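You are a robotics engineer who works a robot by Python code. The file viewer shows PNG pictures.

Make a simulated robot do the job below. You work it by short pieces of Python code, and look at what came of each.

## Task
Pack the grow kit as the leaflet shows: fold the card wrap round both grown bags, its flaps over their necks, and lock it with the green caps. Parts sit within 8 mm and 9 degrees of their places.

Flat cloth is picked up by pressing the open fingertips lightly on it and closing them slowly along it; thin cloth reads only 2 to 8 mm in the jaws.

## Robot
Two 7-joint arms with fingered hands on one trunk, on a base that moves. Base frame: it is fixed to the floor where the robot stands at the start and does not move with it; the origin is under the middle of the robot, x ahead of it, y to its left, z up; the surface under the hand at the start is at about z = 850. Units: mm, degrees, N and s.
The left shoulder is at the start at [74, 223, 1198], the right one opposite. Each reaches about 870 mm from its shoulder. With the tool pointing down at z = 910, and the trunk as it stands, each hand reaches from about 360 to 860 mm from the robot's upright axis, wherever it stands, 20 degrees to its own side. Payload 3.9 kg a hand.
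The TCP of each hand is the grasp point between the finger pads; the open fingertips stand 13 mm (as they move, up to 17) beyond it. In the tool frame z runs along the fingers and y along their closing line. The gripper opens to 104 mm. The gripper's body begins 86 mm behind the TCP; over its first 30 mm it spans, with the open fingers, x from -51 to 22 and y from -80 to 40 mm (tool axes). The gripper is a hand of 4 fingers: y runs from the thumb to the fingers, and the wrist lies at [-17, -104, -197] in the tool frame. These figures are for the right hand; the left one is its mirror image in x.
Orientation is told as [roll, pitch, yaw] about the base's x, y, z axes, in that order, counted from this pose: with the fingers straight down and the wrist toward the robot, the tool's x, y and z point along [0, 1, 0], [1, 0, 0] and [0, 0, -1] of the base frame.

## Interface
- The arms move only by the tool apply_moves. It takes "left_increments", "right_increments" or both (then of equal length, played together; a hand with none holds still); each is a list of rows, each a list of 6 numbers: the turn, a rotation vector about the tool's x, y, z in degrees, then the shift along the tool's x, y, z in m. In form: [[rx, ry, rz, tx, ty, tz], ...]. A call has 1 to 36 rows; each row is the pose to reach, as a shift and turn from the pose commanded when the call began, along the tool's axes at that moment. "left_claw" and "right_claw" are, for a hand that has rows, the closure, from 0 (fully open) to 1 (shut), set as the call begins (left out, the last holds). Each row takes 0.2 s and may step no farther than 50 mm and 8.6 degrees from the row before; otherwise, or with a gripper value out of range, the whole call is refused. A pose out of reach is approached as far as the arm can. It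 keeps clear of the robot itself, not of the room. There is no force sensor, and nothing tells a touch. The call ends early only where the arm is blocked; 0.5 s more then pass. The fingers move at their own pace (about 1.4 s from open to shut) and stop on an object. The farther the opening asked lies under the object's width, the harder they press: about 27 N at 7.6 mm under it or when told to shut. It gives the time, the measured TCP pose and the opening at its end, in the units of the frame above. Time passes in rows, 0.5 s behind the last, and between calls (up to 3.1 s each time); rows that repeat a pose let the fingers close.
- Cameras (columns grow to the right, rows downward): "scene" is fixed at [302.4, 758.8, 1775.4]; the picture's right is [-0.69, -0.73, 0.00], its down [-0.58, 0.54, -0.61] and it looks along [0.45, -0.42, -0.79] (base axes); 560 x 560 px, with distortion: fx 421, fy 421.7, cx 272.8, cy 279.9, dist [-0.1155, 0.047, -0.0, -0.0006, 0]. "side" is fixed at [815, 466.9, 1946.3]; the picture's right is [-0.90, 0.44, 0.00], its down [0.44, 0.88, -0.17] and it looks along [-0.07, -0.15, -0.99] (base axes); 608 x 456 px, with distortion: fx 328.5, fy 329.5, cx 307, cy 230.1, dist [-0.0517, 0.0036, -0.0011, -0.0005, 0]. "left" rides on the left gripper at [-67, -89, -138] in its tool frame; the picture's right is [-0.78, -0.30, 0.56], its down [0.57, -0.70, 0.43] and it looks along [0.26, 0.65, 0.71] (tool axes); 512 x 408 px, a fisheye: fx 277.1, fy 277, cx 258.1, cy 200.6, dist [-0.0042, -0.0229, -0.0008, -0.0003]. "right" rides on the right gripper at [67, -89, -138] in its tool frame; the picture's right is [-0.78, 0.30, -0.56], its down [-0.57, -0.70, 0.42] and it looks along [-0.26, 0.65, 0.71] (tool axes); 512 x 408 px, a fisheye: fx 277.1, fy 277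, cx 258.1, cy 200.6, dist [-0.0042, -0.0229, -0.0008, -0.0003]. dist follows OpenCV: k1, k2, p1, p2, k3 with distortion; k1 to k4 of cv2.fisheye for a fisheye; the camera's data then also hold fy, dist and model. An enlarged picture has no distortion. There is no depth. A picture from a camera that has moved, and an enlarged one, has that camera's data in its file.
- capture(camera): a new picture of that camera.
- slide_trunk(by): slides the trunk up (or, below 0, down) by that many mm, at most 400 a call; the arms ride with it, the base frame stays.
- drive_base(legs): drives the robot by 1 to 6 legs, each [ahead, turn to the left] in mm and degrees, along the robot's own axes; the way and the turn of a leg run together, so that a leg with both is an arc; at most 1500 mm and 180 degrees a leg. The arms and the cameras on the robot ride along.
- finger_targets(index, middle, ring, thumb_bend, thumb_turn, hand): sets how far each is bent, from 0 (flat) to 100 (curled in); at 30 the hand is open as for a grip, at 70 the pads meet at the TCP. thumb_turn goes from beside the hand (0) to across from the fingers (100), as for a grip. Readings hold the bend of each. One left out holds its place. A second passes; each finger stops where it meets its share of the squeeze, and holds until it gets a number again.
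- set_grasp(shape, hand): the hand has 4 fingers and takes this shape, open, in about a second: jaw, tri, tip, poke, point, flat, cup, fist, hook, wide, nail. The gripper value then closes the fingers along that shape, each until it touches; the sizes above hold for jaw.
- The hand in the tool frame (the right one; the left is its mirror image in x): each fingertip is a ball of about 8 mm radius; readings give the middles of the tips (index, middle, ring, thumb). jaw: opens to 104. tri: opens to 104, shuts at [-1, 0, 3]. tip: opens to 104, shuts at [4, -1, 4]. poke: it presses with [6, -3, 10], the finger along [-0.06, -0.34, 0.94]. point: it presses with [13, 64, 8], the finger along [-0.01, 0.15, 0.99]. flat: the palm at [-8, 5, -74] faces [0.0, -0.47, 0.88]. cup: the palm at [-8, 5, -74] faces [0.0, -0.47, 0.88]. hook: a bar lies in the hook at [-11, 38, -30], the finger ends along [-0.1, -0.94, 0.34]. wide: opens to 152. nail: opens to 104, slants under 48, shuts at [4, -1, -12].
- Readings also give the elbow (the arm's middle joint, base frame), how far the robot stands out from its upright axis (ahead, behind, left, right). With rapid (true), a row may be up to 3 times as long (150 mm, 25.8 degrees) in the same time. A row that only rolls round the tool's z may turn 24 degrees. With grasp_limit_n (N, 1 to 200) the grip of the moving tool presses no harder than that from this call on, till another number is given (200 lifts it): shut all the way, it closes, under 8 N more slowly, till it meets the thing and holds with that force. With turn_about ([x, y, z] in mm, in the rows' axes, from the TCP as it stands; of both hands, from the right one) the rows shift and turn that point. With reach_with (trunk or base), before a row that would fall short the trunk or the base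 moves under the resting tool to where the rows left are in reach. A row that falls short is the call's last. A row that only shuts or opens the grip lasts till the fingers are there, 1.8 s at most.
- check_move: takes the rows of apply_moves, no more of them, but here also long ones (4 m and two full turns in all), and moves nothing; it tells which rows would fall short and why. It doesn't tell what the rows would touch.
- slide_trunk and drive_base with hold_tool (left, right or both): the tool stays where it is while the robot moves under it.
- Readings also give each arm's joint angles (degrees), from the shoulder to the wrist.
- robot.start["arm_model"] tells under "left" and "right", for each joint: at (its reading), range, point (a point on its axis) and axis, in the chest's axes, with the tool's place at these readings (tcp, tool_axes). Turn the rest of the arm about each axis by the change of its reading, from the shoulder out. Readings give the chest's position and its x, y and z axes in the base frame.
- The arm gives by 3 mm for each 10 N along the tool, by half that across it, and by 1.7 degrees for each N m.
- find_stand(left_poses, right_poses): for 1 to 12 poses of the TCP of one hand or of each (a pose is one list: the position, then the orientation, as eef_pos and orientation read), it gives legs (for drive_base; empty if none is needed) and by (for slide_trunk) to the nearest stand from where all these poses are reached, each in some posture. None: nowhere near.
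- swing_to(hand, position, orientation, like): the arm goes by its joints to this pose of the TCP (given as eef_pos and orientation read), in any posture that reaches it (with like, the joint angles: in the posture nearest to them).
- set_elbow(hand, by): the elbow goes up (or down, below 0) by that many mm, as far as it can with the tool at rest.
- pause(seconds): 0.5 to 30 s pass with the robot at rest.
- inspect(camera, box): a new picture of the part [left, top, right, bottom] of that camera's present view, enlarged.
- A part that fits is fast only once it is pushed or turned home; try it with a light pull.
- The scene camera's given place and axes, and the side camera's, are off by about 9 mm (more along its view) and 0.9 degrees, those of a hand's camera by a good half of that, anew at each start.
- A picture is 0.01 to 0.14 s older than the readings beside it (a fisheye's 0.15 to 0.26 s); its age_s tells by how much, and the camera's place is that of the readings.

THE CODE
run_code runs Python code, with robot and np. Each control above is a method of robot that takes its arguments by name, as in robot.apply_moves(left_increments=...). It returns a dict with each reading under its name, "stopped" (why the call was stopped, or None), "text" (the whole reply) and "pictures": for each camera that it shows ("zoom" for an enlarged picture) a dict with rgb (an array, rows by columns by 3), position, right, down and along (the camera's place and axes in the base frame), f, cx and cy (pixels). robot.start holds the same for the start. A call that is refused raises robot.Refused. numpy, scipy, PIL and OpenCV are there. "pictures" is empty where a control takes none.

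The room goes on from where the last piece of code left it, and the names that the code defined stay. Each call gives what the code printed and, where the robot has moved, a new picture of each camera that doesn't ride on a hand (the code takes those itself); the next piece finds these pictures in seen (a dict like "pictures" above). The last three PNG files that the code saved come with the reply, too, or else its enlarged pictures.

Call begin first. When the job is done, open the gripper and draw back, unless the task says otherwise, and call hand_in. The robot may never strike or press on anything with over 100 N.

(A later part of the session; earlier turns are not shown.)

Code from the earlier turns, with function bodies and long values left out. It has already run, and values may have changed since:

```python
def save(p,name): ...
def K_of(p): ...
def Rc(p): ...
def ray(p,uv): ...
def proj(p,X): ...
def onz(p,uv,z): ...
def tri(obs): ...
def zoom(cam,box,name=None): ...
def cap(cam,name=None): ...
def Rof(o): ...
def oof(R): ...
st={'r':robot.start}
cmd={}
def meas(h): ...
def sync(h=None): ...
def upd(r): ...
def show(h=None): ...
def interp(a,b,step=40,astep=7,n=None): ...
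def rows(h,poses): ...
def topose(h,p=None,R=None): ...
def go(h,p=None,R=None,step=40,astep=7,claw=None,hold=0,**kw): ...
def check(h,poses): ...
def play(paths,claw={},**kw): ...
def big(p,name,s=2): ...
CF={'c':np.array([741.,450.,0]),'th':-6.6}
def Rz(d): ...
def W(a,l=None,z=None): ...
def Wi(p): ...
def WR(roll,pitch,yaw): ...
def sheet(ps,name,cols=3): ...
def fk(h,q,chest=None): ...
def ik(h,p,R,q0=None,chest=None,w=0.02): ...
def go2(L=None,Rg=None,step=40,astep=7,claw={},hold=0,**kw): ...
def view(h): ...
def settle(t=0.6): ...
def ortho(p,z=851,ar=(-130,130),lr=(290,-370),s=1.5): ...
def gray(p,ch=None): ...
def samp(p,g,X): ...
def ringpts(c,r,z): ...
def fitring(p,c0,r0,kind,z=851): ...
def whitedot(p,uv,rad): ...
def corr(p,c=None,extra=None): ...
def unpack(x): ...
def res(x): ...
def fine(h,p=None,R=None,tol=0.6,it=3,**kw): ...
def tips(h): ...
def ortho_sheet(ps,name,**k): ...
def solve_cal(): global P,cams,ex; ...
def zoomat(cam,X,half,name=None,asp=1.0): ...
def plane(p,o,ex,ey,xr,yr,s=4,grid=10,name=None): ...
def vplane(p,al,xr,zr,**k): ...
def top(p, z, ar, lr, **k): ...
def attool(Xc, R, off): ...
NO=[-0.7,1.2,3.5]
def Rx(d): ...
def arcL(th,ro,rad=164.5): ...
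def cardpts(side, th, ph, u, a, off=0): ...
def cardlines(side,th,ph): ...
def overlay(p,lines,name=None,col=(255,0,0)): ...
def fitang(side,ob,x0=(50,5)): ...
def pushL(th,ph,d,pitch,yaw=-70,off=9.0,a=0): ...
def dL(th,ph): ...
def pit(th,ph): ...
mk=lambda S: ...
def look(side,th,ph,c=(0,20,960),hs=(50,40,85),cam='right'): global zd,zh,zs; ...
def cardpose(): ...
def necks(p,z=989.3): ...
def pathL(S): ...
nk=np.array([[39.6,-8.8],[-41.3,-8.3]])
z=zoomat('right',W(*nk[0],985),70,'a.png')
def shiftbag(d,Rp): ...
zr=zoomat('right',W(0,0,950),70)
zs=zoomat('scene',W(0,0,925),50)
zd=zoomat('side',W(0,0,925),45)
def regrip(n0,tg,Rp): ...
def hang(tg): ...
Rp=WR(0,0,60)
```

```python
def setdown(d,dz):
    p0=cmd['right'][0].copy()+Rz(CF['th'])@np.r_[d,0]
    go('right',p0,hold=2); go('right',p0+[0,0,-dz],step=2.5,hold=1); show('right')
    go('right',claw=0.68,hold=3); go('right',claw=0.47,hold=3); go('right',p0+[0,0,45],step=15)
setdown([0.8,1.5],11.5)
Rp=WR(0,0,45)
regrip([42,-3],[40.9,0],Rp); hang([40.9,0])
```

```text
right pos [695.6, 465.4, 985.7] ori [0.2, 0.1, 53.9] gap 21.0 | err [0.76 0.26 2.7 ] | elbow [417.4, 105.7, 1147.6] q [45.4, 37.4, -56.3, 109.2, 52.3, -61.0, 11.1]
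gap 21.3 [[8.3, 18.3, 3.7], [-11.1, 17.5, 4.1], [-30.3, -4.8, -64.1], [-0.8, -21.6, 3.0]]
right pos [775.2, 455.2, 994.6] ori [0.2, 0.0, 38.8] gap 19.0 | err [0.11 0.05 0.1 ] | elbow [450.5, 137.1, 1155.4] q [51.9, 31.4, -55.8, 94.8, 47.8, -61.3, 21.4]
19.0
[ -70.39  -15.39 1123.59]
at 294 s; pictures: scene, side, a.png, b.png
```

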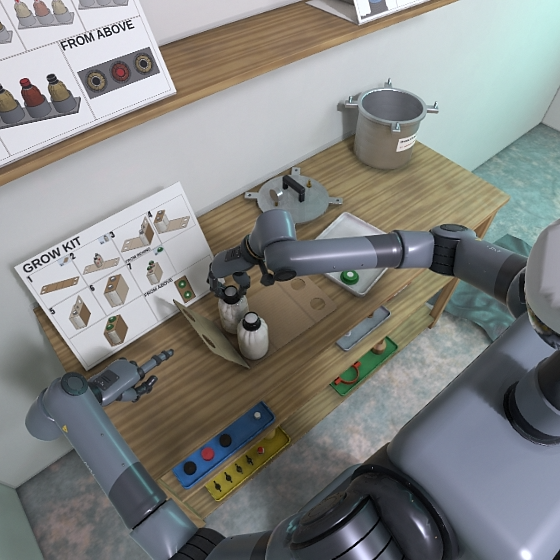

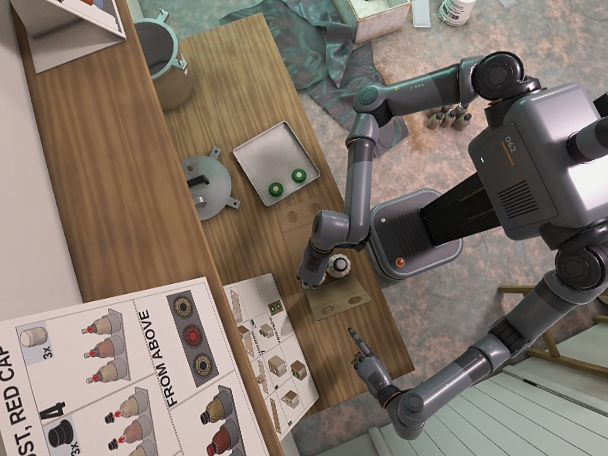

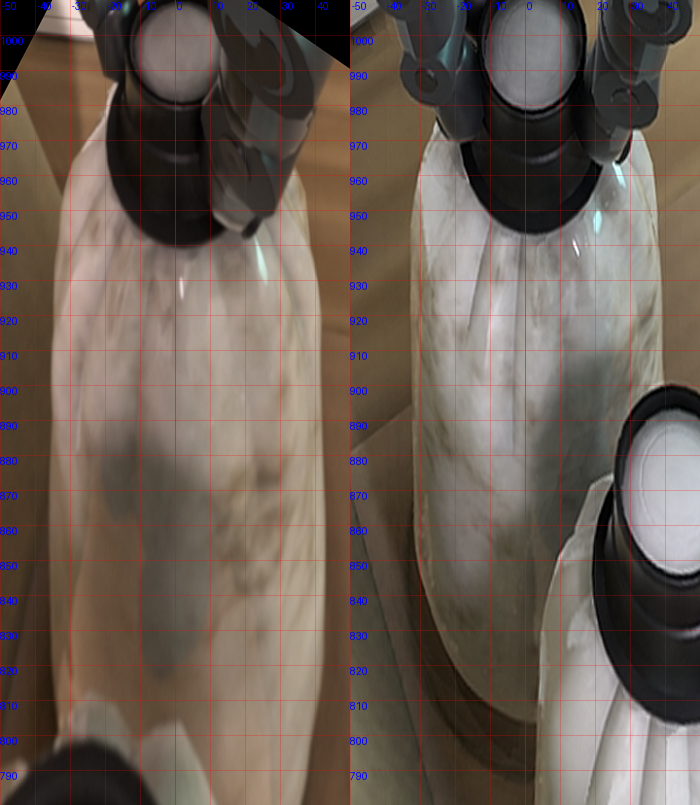

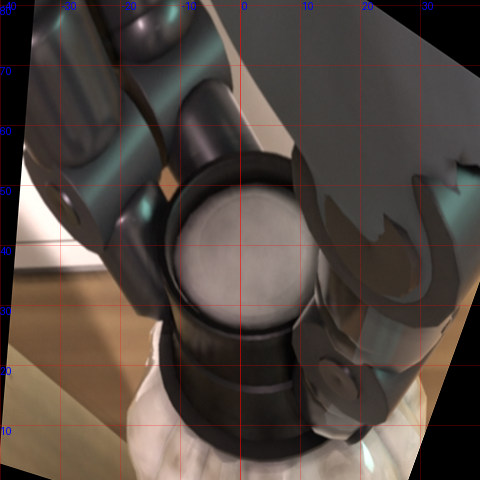

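```python
setdown([0.2,3.2],11)
go('right',W(-20,-170,1060),WR(0,0,50)); settle()
zr=zoomat('right',W(0,0,950),70); zs=zoomat('scene',W(0,0,925),50); zd=zoomat('side',W(0,0,925),45)
sheet([top(zd,989.3,(-90,90),(-55,55),s=4),top(zs,989.3,(-90,90),(-55,55),s=4),top(zr,989.3,(-90,90),(-55,55),s=4)],'a.png',3)
print(necks(zd))
```

```text
right pos [774.7, 458.5, 984.0] ori [0.2, 0.0, 38.8] gap 19.0 | err [-0.94  0.19  0.5 ] | elbow [449.3, 141.1, 1154.0] q [51.4, 30.5, -56.5, 93.6, 46.8, -60.2, 21.4]
[[ 38.5   1. ]
 [-42.5   0. ]]
at 302 s; pictures: scene, side, a.png
```

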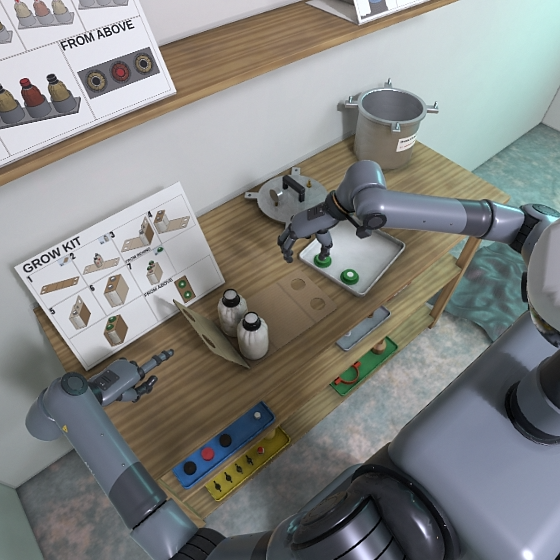

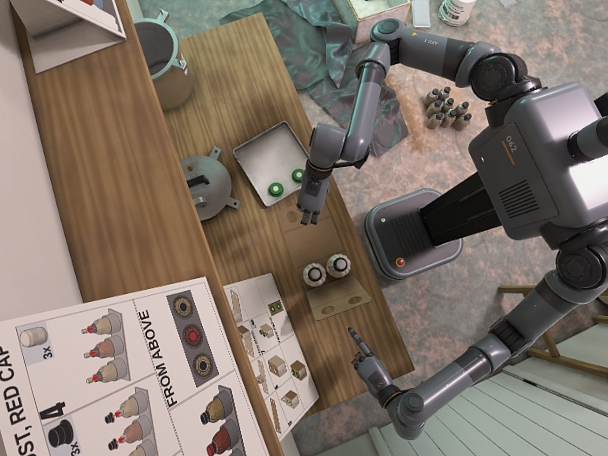

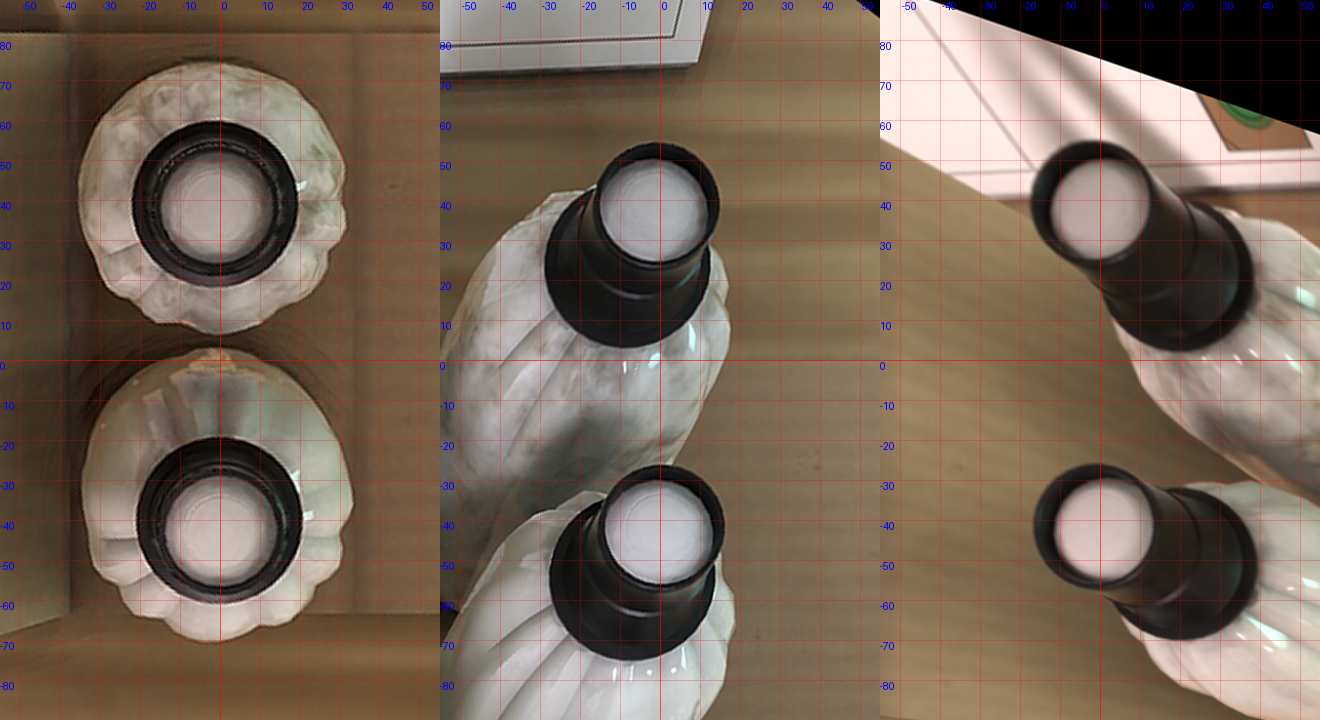

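```python
go('left',cmd['left'][0]+Rz(CF['th'])@[-20,70,10])
PO=np.array([-1,0,3.5])
def pinchR(th,f,g,d=64,lift=0):
    R=WR(0,90-g,90); X=cardpts(1,th,f-th,123+d,0)+lift*np.array([0,np.cos(np.radians(g)),np.sin(np.radians(g))]); return attool(X,R,PO),R
key=np.array([(66.5,65,72),(66.5,72,86),(66.5,85,99),(67,105,114),(71,132,124),(75,158,131)])
def dens(key,n): return np.vstack([np.linspace(key[i],key[i+1],n,endpoint=False) for i in range(len(key)-1)]+[key[-1:]])
KP=dens(key,5)
pathR=[pinchR(*k) for k in KP]
above=pinchR(66.5,65,72,lift=55)
print(check('right',[(W(0,0,1120),WR(0,10,80)),above]+pathR))
q=st['r']['right_joint angles']
for T in [above,pathR[0],pathR[12],pathR[-1]]:
    q,e,m=ik('right',*T,q); print(q,round(e,2),round(m,1))
```

```text
every row is in reach
right fingertips at the last pose, as now bent (base frame): [[728.0, 502.0, 1017.0], [749.0, 499.0, 1016.0], [760.0, 427.0, 1032.0], [732.0, 446.0, 970.0]]
[ 91.52   8.49 -72.55  58.53  96.45 -72.17 -23.88] 0.0 31.5
[ 85.3    9.95 -74.11  61.72  92.13 -68.85 -24.12] 0.0 33.0
[ 57.32  25.39 -50.34  84.99  89.3  -56.96 -37.26] 0.0 48.4
[ 33.07  20.66 -23.41  81.7  102.49 -65.5  -69.49] 0.0 43.7
at 303 s; pictures: scene, side
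```

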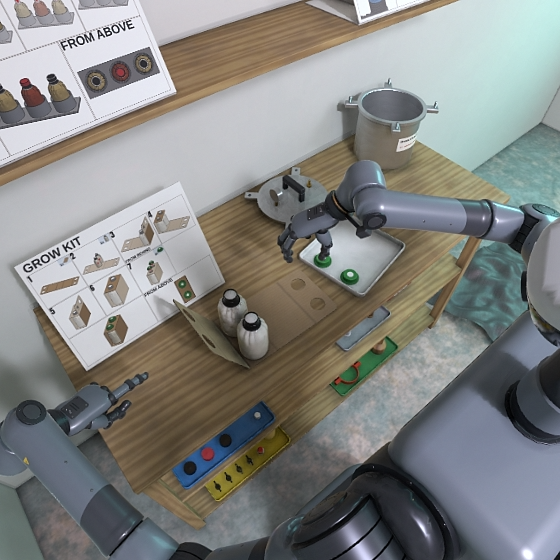

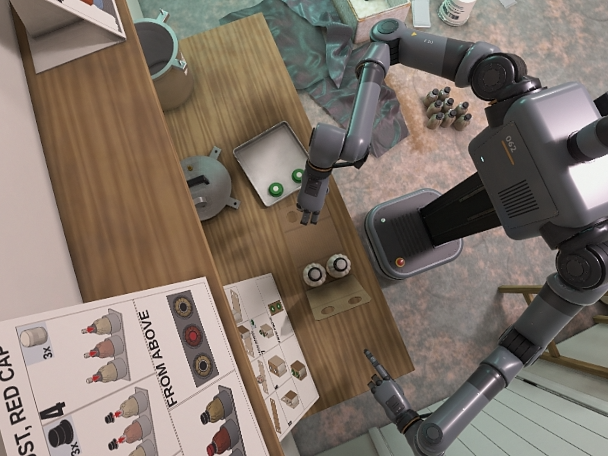

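```python
go('right',W(0,0,1120),WR(0,10,80),claw=0.62); fine('right',*above)
fine('right',*pathR[0],step=12); show('right'); print(tips('right'),st['r']['right_finger_gap'])
zl=zoomat('left',W(0,100,990),70,'a.png'); zoomat('right',meas('right')[0],80,'b.png');
```

```text
right pos [747.2, 575.5, 1026.9] ori [0.2, 18.0, 84.2] gap 40.3 | err [-0.52 -1.9   1.87] | elbow [512.8, 287.0, 1240.2] q [78.1, 7.0, -61.8, 61.6, 79.4, -77.0, -25.3]
[[ -10.32  140.77 1014.31]
 [   9.08  140.22 1013.73]
 [  28.9   126.6  1079.75]
 [  -1.09   88.2  1032.85]] 40.3
at 315 s; pictures: scene, side, a.png, b.png
```

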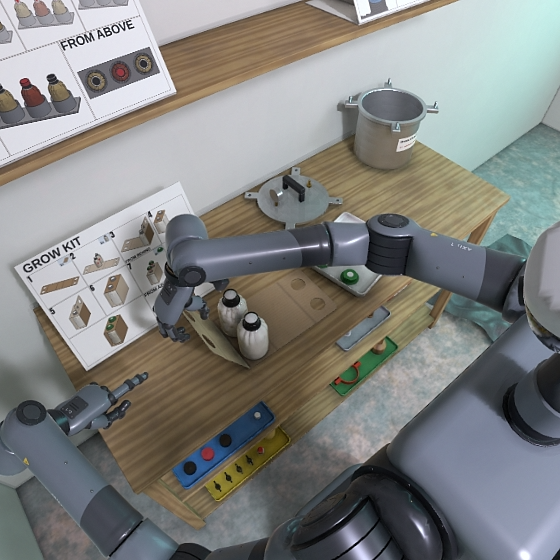

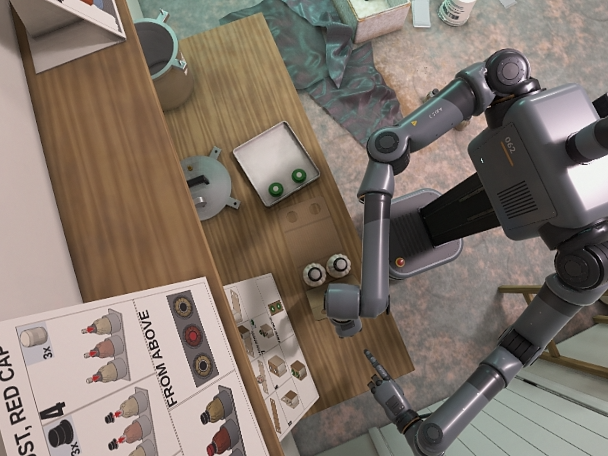

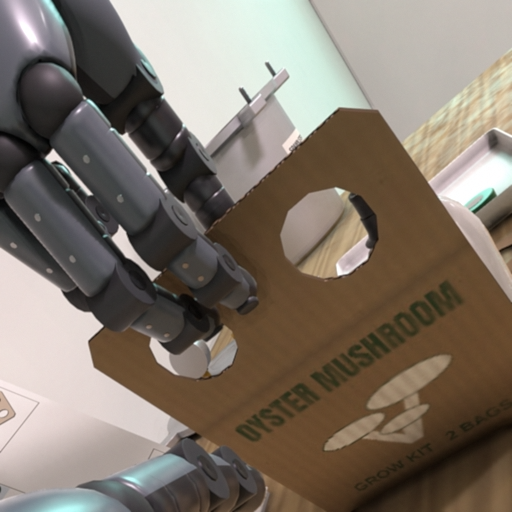

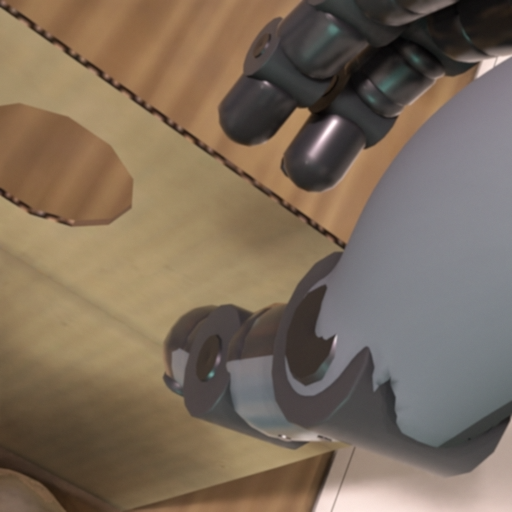

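```python
go('right',cmd['right'][0]+[0,0,-1.5])
r=go('right',claw=1.0,hold=7,grasp_limit_n=12); print(r['right_finger_gap'],r['right_fingertips']); show('right')
za=zoomat('left',W(0,100,990),70)
r=play({'right':pathR[1:11]}); print(r['right_finger_gap'],r['right_fingertips']); show('right')
zl=zoomat('left',W(0,80,980),70); zs=zoomat('scene',W(0,60,950),55)
sheet([za,overlay(zl,cardlines(1,KP[10][0],KP[10][1]-KP[10][0]))],'a.png',2); overlay(zs,cardlines(1,KP[10][0],KP[10][1]-KP[10][0]),'b.png');
```

```text
0.0 [[6.7, 4.1, 4.8], [-10.7, 4.0, 2.2], [-29.7, -5.6, -63.3], [0.3, -10.2, 3.8]]
right pos [745.7, 577.3, 1026.3] ori [0.2, 18.0, 84.2] gap 0.0 | err [-2.02 -0.1   2.77] | elbow [510.7, 287.1, 1238.7] q [78.0, 6.8, -61.9, 61.5, 79.4, -76.9, -25.2]
0.0 [[6.7, 4.1, 4.8], [-10.7, 5.2, 3.3], [-29.7, -4.6, -64.4], [0.3, -10.2, 3.8]]
right pos [744.6, 552.4, 1033.7] ori [0.1, -8.8, 83.7] gap 0.0 | err [-0.59 -2.04  2.79] | elbow [477.4, 189.6, 1177.9] q [60.0, 21.7, -49.9, 82.7, 83.6, -62.9, -32.6]
at 321 s; pictures: scene, side, a.png, b.png
```

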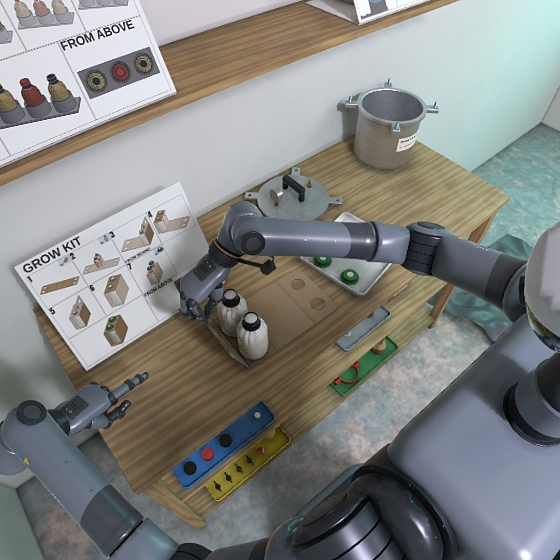

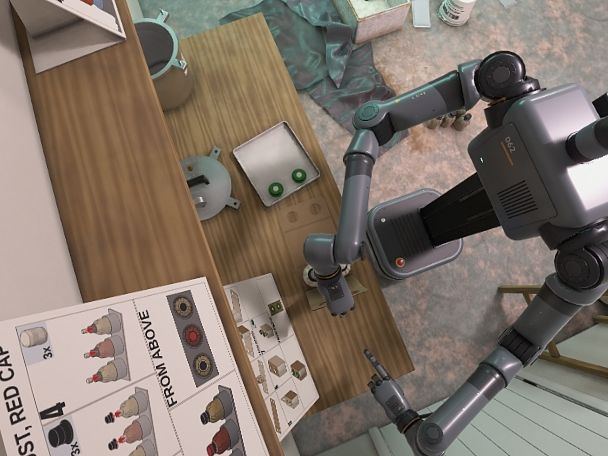

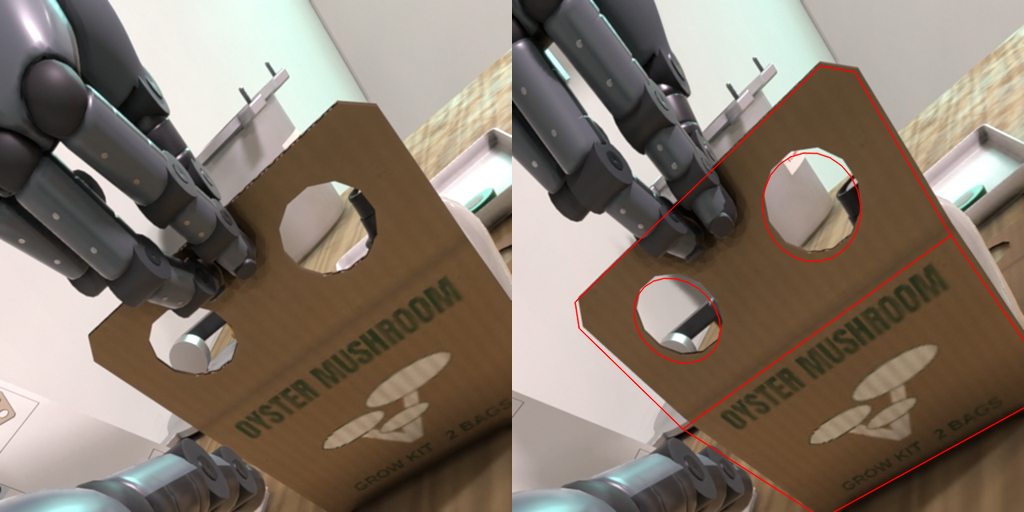

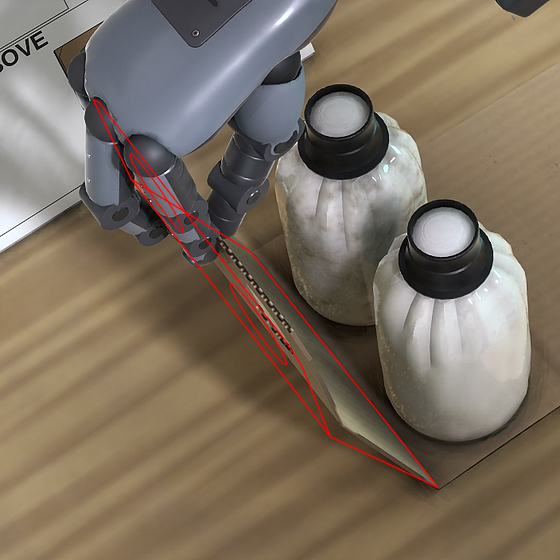

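```python
ims=[];ims2=[]
for i0,i1 in [(11,16),(16,21)]:
    r=play({'right':pathR[i0:i1]}); print(r['right_finger_gap'],r['right_fingertips']); show('right')
    k=KP[i1-1]; zl=zoomat('left',W(0,70,980),70); zs=zoomat('scene',W(0,50,950),55)
    ims.append(overlay(zl,cardlines(1,k[0],k[1]-k[0]))); ims2.append(overlay(zs,cardlines(1,k[0],k[1]-k[0])))
sheet(ims,'a.png',2); sheet(ims2,'b.png',2)
```

```text
0.0 [[6.7, 4.1, 4.8], [-10.7, 5.2, 3.3], [-29.7, -4.6, -64.4], [-0.2, -9.7, 3.2]]
right pos [742.2, 529.7, 1031.7] ori [-0.1, -24.2, 83.9] gap 0.0 | err [-0.37 -0.88  2.56] | elbow [448.3, 157.4, 1143.5] q [49.0, 25.6, -41.8, 86.8, 93.0, -57.1, -46.1]
0.0 [[6.7, 4.1, 4.8], [-10.8, 4.0, 2.9], [-29.7, -4.6, -64.4], [-0.2, -9.7, 3.2]]
right pos [737.2, 494.9, 1020.2] ori [-0.1, -34.0, 84.0] gap 0.0 | err [-1.57 -1.08  2.54] | elbow [417.2, 142.7, 1114.1] q [40.8, 26.8, -34.2, 86.3, 102.1, -58.2, -59.1]
at 324 s; pictures: scene, side, a.png, b.png
```

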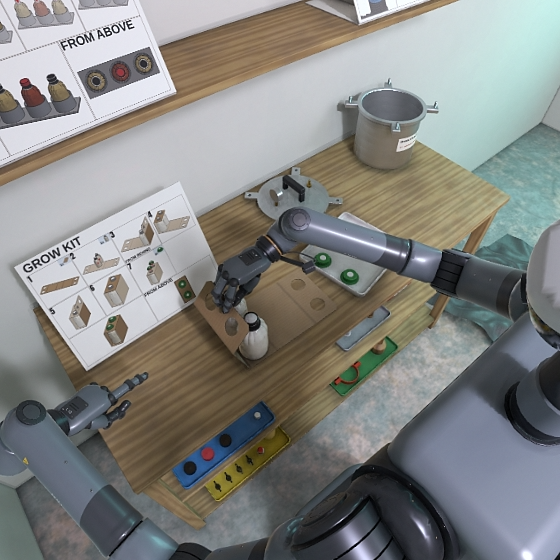

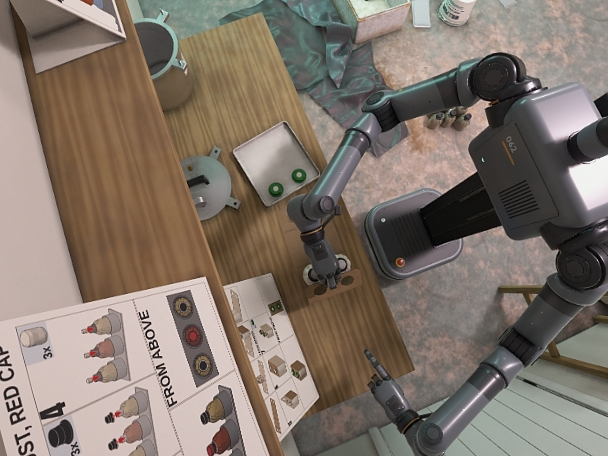

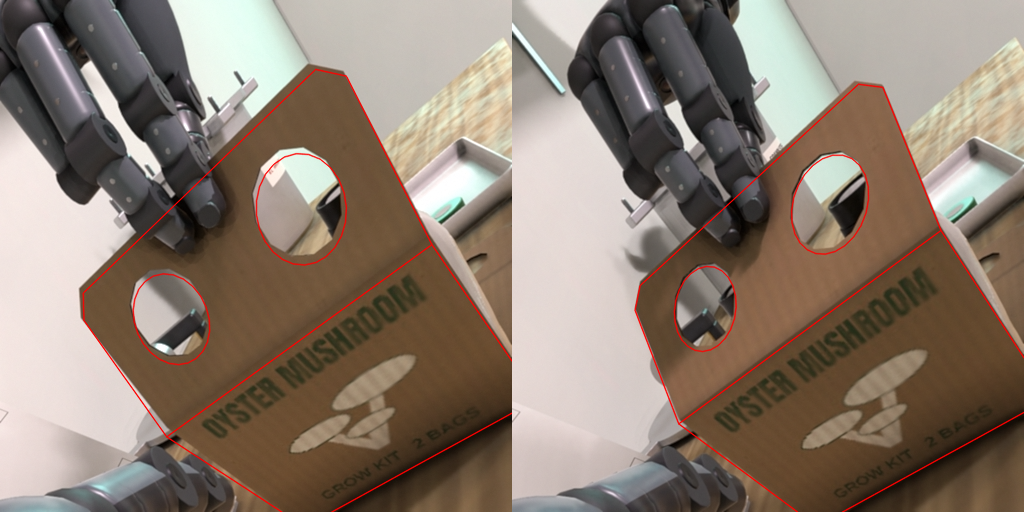

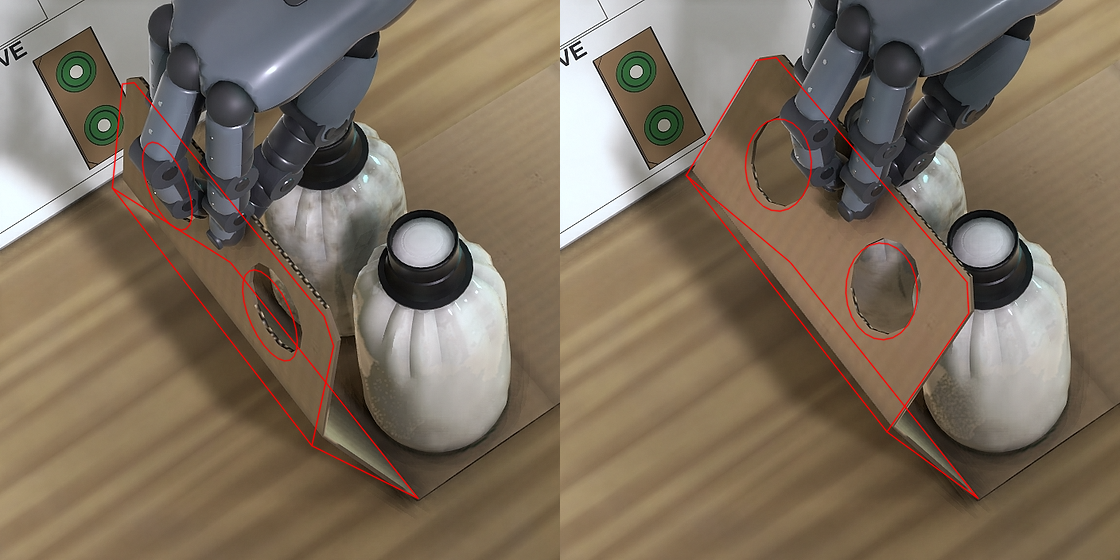

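```python
K2=np.linspace((71,132,124),(73,159,133),7)[1:]
r=play({'right':[pinchR(*k) for k in K2]}); print(r['right_finger_gap'],r['right_fingertips']); show('right')
k=K2[-1]; zl=zoomat('left',W(0,60,980),60); zs=zoomat('scene',W(0,40,950),55); zr=zoomat('right',W(0,20,985),90)
overlay(zl,cardlines(1,k[0],k[1]-k[0]),'a.png'); overlay(zs,cardlines(1,k[0],k[1]-k[0]),'b.png'); overlay(zr,cardlines(1,k[0],k[1]-k[0]),'c.png');
```

```text
0.0 [[6.7, 4.1, 4.8], [-11.2, 4.6, 3.0], [-29.7, -4.6, -64.4], [-0.7, -10.4, 3.1]]
right pos [735.4, 474.3, 999.2] ori [0.0, -43.6, 83.8] gap 0.0 | err [-1.03 -0.37  5.18] | elbow [398.3, 146.1, 1091.6] q [34.9, 24.0, -27.3, 80.2, 110.8, -62.0, -73.1]
at 325 s; pictures: scene, side, a.png, b.png, c.png
```

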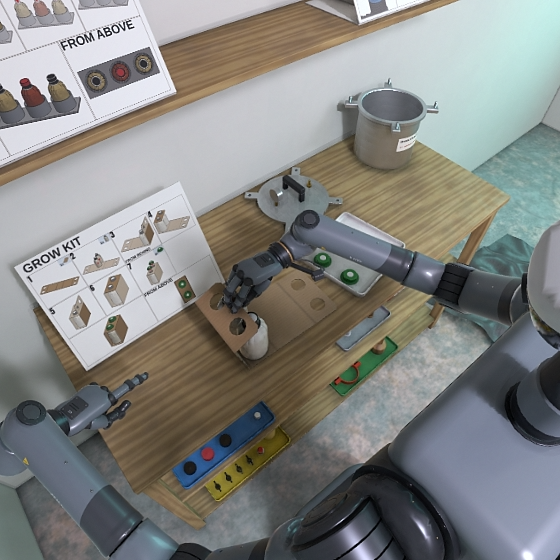

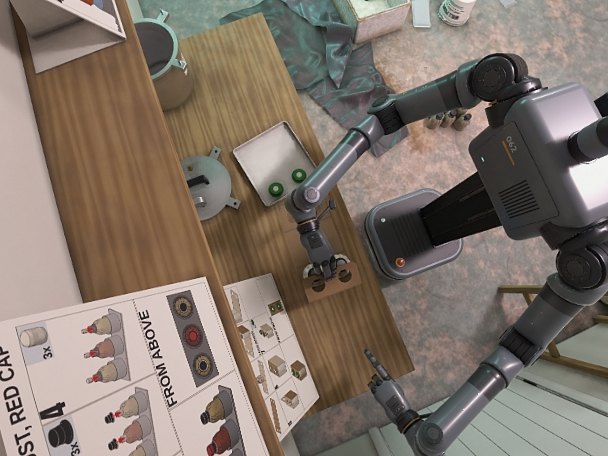

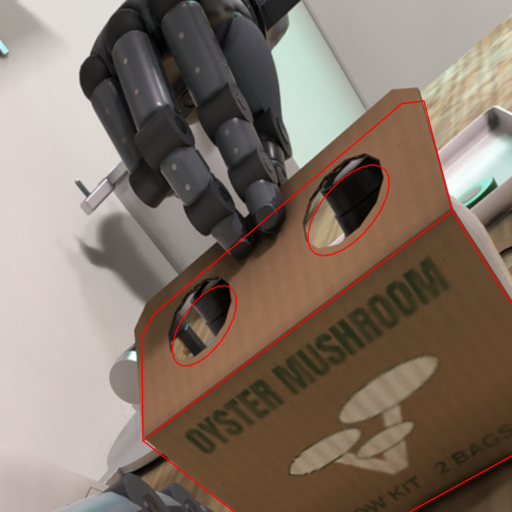

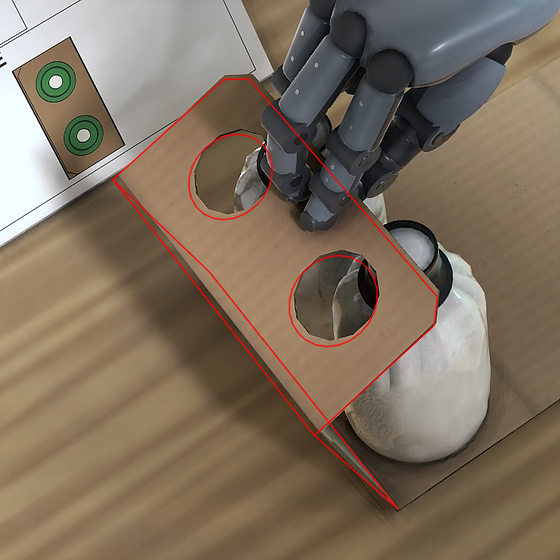

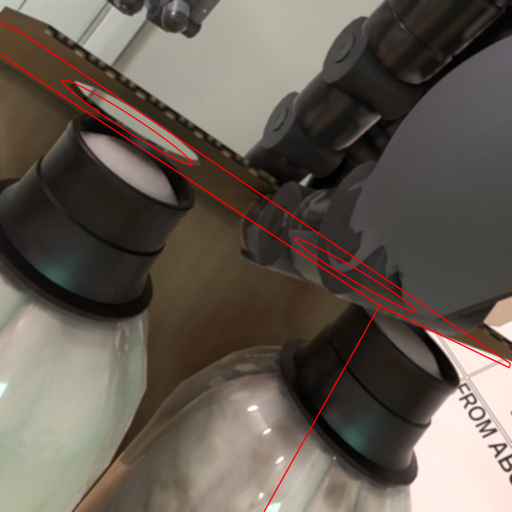

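```python
r=play({'right':[pinchR(*k) for k in np.linspace((73,159,133),(71,141,128),5)[1:]]})
for c in (0.9,0.8,0.7,0.6): r=go('right',claw=c,hold=3)
print(r['right_finger_gap'])
p,R=cmd['right']; go('right',p-R[:,2]*45,step=8); go('right',W(-20,-170,1050),WR(0,-10,60)); settle()
zl=zoomat('left',W(0,60,980),60); zs=zoomat('scene',W(0,40,950),55); zd=zoomat('side',W(0,40,950),45)
overlay(zl,cardlines(1,67,55),'a.png'); overlay(zs,cardlines(1,67,55),'b.png'); overlay(zd,cardlines(1,67,55),'c.png'); print(necks(zd))
```

```text
38.8
[[ 38.75   1.  ]
 [-42.     0.5 ]]
at 337 s; pictures: scene, side, a.png, b.png, c.png
```

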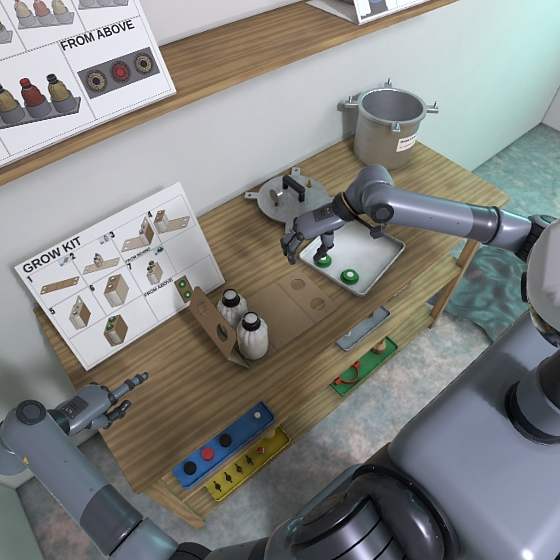

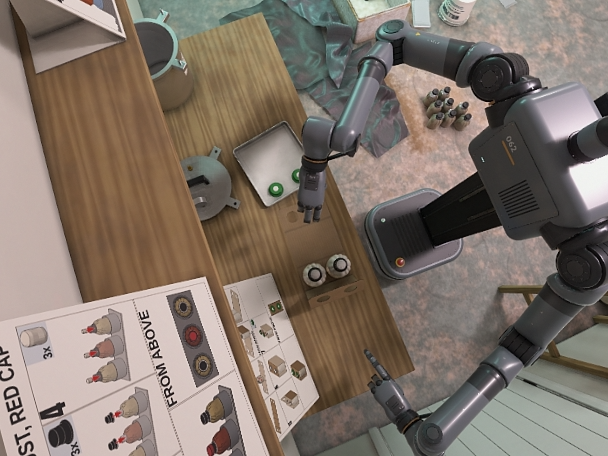

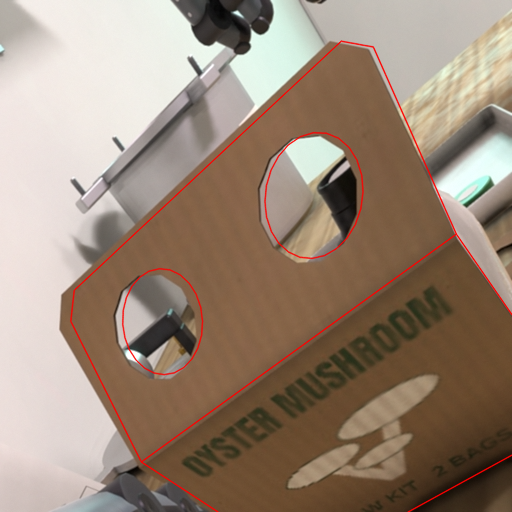

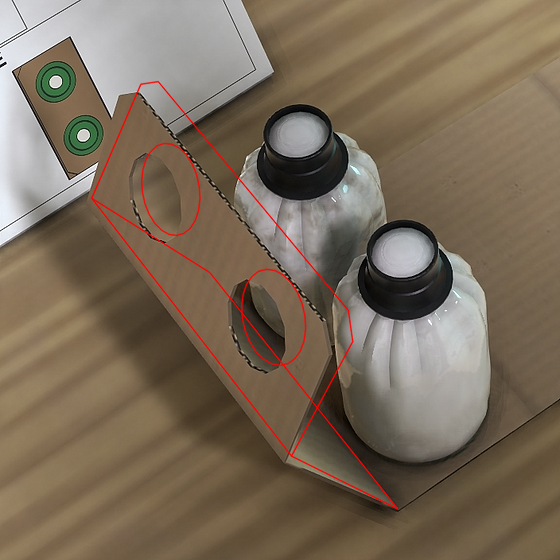

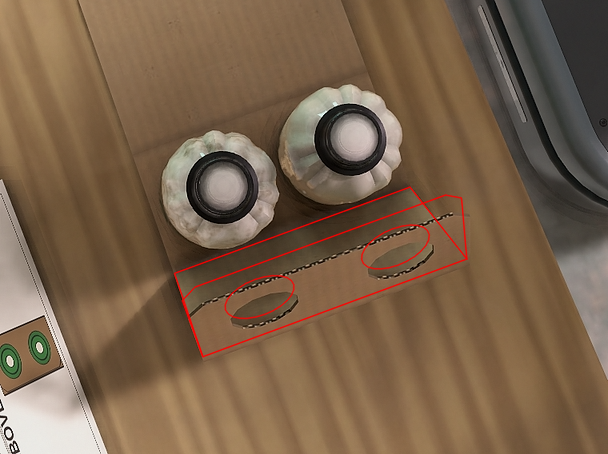

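```python
print(fitang(1,[(zs,165.3,41,(156,198)),(zs,165.3,-41,(257,326)),(zd,165.3,41,(265,309)),(zd,165.3,-41,(401,259)),(zs,123,-82.5,(287,459))],(66,48)))
FL=np.array(st['r']['left_fingertips'][0]); print(FL)
def PL(th,f,d,pitch,off=9.0): return pushL(th,f-th,d,pitch,off=off)
keyL=np.array([(66,114,64,-12),(77,130,62,-9),(80,145,60.5,-5),(77,157,59,-1)])
KL=dens(keyL,5); preL=PL(*keyL[0],off=28)
print(check('left',[preL]+[PL(*k) for k in KL]+[PL(45,158,59,0)]))
go('right',W(-150,-110,970),WR(0,-15,30))
go('left',preL[0]+Rz(CF['th'])@[-10,40,10],preL[1],step=25); fine('left',*preL,step=15)
r=play({'left':interp(cmd['left'],PL(*KL[0]),step=6)+[PL(*k) for k in KL[1:11]]}); show('left'); print(tips('left')[0],r['left_fingertips'][0])
look(1,80,65)
```

```text
(array([65.67, 48.79]), np.float64(2.1827531152060544))
[-15.3  95.1 -23.9]
every row is in reach
left fingertips at the last pose, as now bent (base frame): [[743.0, 536.0, 968.0], [745.0, 641.0, 1000.0], [762.0, 649.0, 1005.0], [724.0, 598.0, 970.0]]
left pos [731.2, 569.8, 983.5] ori [0.1, -5.0, -76.2] gap 52.2 | err [ 0.56 -1.52  1.49] | elbow [403.6, 792.6, 1054.1] q [20.1, 24.9, -9.2, 105.8, 61.0, -87.3, -40.0]
[   0.62   12.91 1018.87] [-16.7, 98.7, -26.9]
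at 347 s; pictures: scene, side, a.png, b.png, c.png
```

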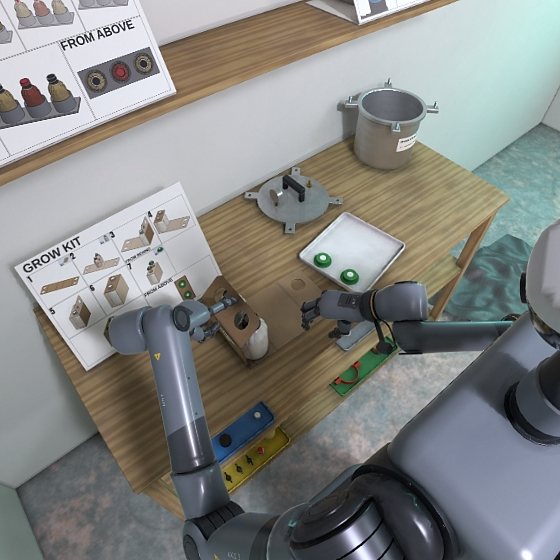

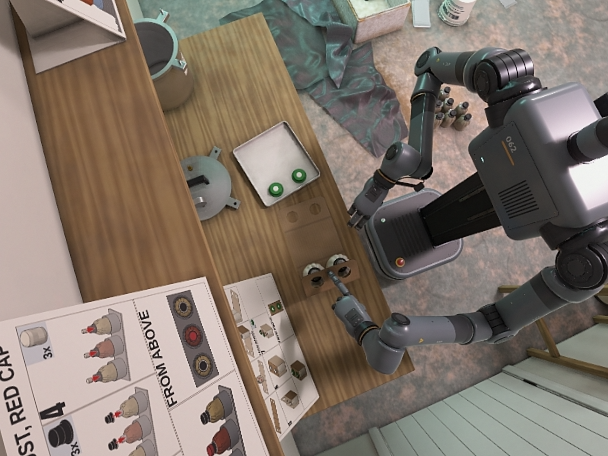

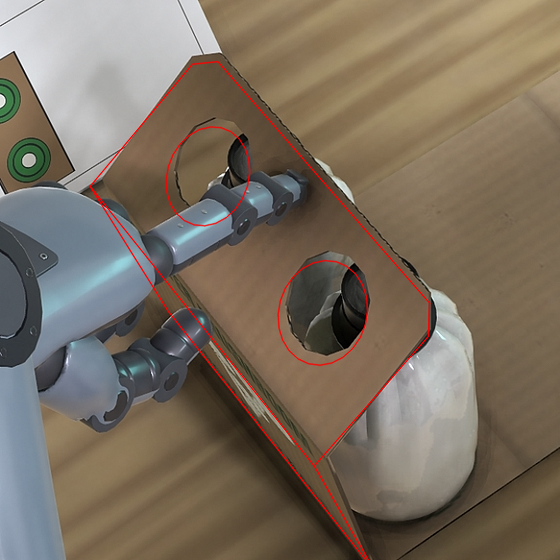

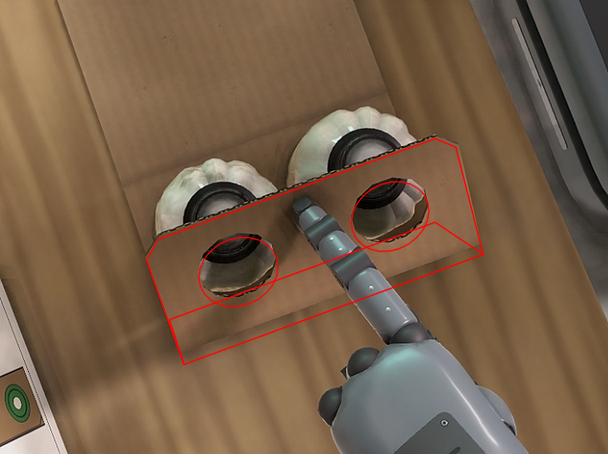

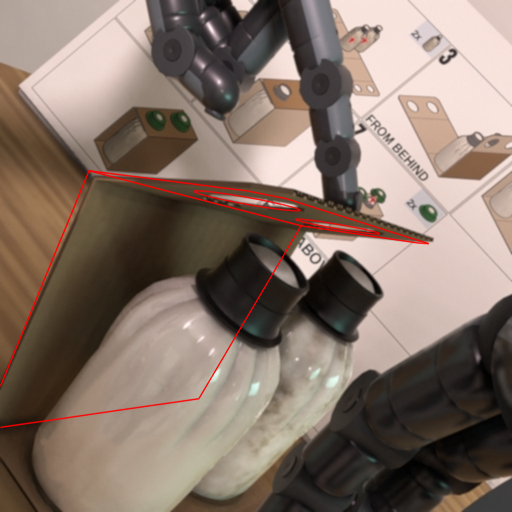

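```python
FL=np.array([-16.5,98.5,-27.0])
K3=dens(np.array([(80,145,60.5,-5),(77,156,59,-1),(62,158,59,0)]),6)[1:]
r=play({'left':[PL(*k) for k in K3]}); show('left'); print(tips('left')[0],r['left_fingertips'][0])
look(1,62,96,c=(0,50,950))
```

```text
left pos [734.5, 607.1, 965.0] ori [0.0, 0.1, -76.4] gap 45.3 | err [0.87 0.55 2.05] | elbow [405.5, 807.8, 1060.8] q [20.1, 28.0, -9.5, 103.3, 60.5, -88.8, -42.0]
[ -2.05  56.17 983.84] [-16.2, 89.9, -19.0]
at 350 s; pictures: scene, side, a.png, b.png, c.png
```

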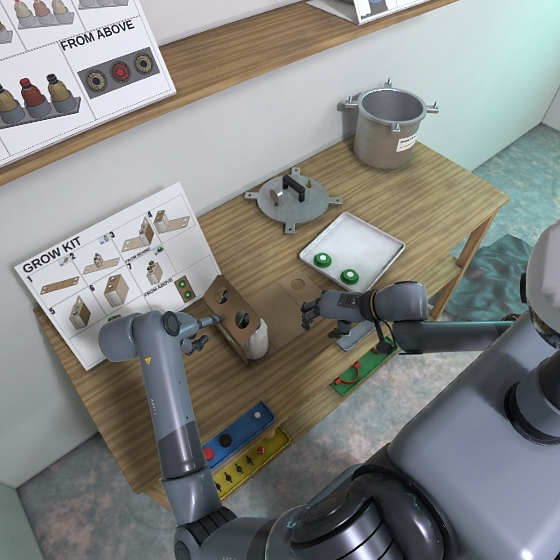

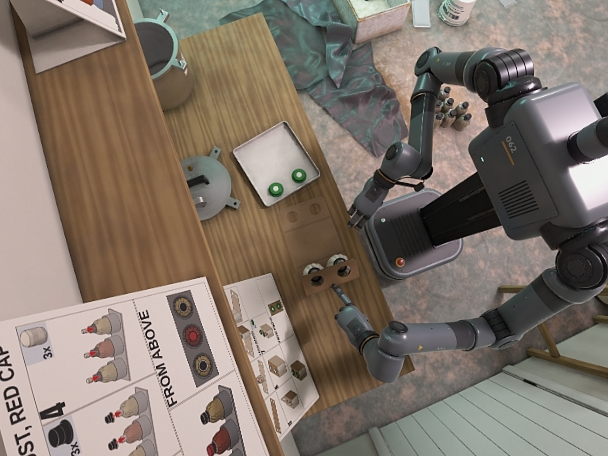

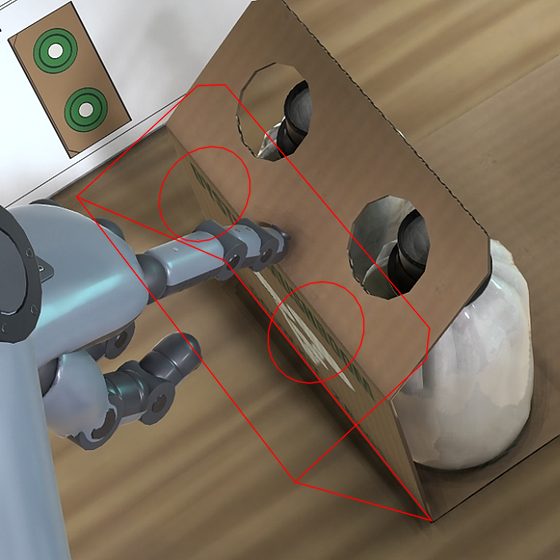

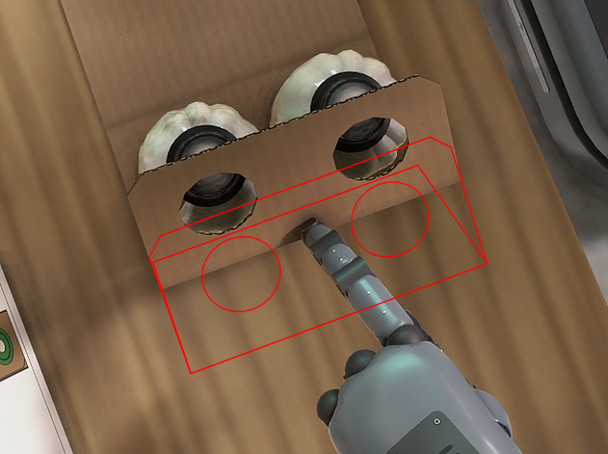

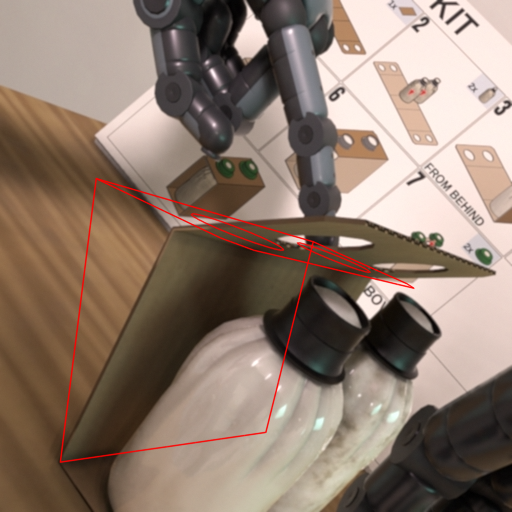

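```python
p0=cmd['left'][0].copy()
r=go('left',p0+Rz(CF['th'])@[0,30,2],step=4); r=go('left',p0+Rz(CF['th'])@[-5,75,0],step=6); settle(); print(r['left_fingertips'][0])
look(1,66,50,c=(0,50,950)); print(necks(zd))
```

```text
[-16.3, 95.2, -23.8]
[[ 38.5   1.5]
 [-42.    0.5]]
at 355 s; pictures: scene, side, a.png, b.png, c.png
```

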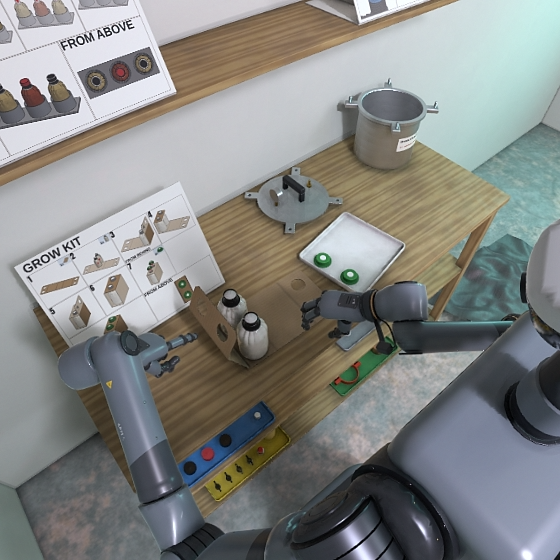

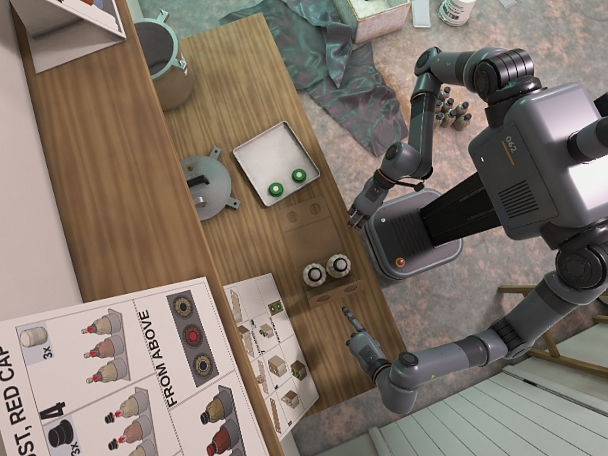

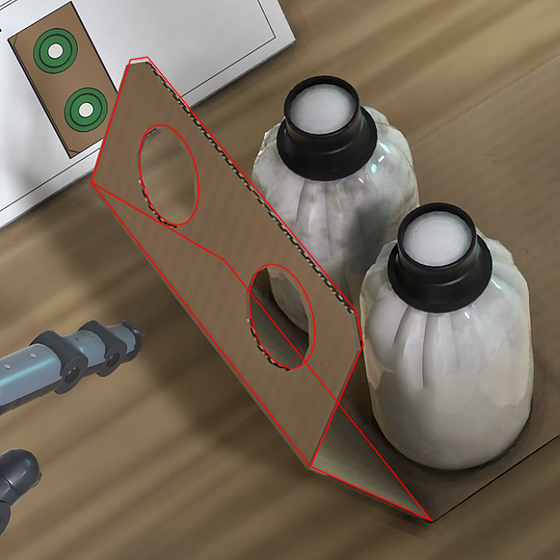

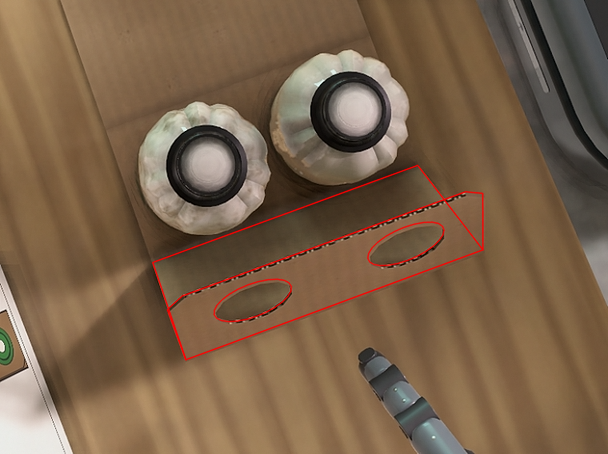

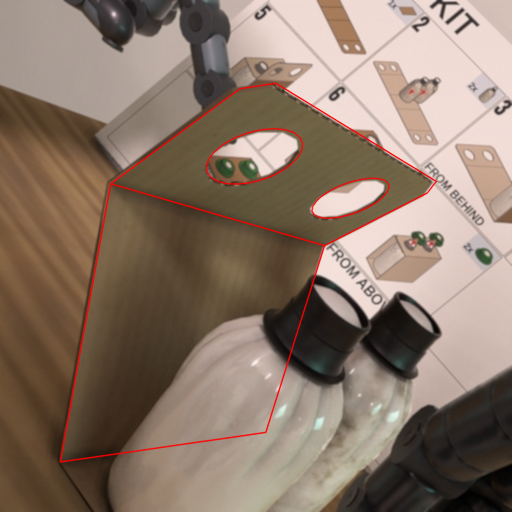

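```python
go('left',cmd['left'][0]+Rz(CF['th'])@[-10,60,70])
r=upd(robot.set_grasp(shape='tri',hand='left')); r=go('left',claw=0.62,hold=5); print(r['left_fingertips'],r['left_finger_gap'])
def pinch(h,side,th,f,g,d=64,lift=0):
    Hh=123 if side>0 else 125.5
    yaw=90 if h=='right' else -90
    outside=(h=='left')==(side>0)
    R=WR(0,(g-90) if outside else (90-g),yaw)
    X=cardpts(side,th,f-th,Hh+d,0)+lift*np.array([0,side*np.cos(np.radians(g)),np.sin(np.radians(g))])
    return attool(X,R,[-1 if h=='right' else 1,-1.5,3.5]),R
keyO=np.array([(65.7,114.5,108),(52,125,114),(38,132,117),(24,140,119)])
KO=dens(keyO,6); pathO=[pinch('left',1,*k) for k in KO]; aboveO=pinch('left',1,*KO[0],lift=50)
print(check('left',[(W(0,120,1110),WR(0,8,-80)),aboveO]+pathO))
q=st['r']['left_joint angles']
for T in [aboveO,pathO[0],pathO[9],pathO[-1]]:
    q,e,m=ik('left',*T,q); print(q,round(e,2),round(m,1))
```

```text
[[-9.1, 27.6, 4.3], [11.0, 27.2, 3.9], [30.5, -6.8, -53.1], [-0.6, -28.9, 3.0]] 38.3
every row is in reach
left fingertips at the last pose, as now bent (base frame): [[735.0, 538.0, 929.0], [755.0, 537.0, 930.0], [774.0, 536.0, 997.0], [750.0, 586.0, 958.0]]
[ 77.93  53.11 -70.6   97.14 100.5  -72.18 -32.26] 0.0 42.8
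[ 71.81  52.79 -70.4   96.8   96.06 -69.68 -34.46] 0.0 45.3
[ 72.7   51.15 -76.43  95.21  91.32 -70.39 -33.12] 0.0 44.6
[ 68.76  48.5  -78.23  92.13  85.62 -69.61 -33.61] 0.0 45.4
at 360 s; pictures: scene, side
```

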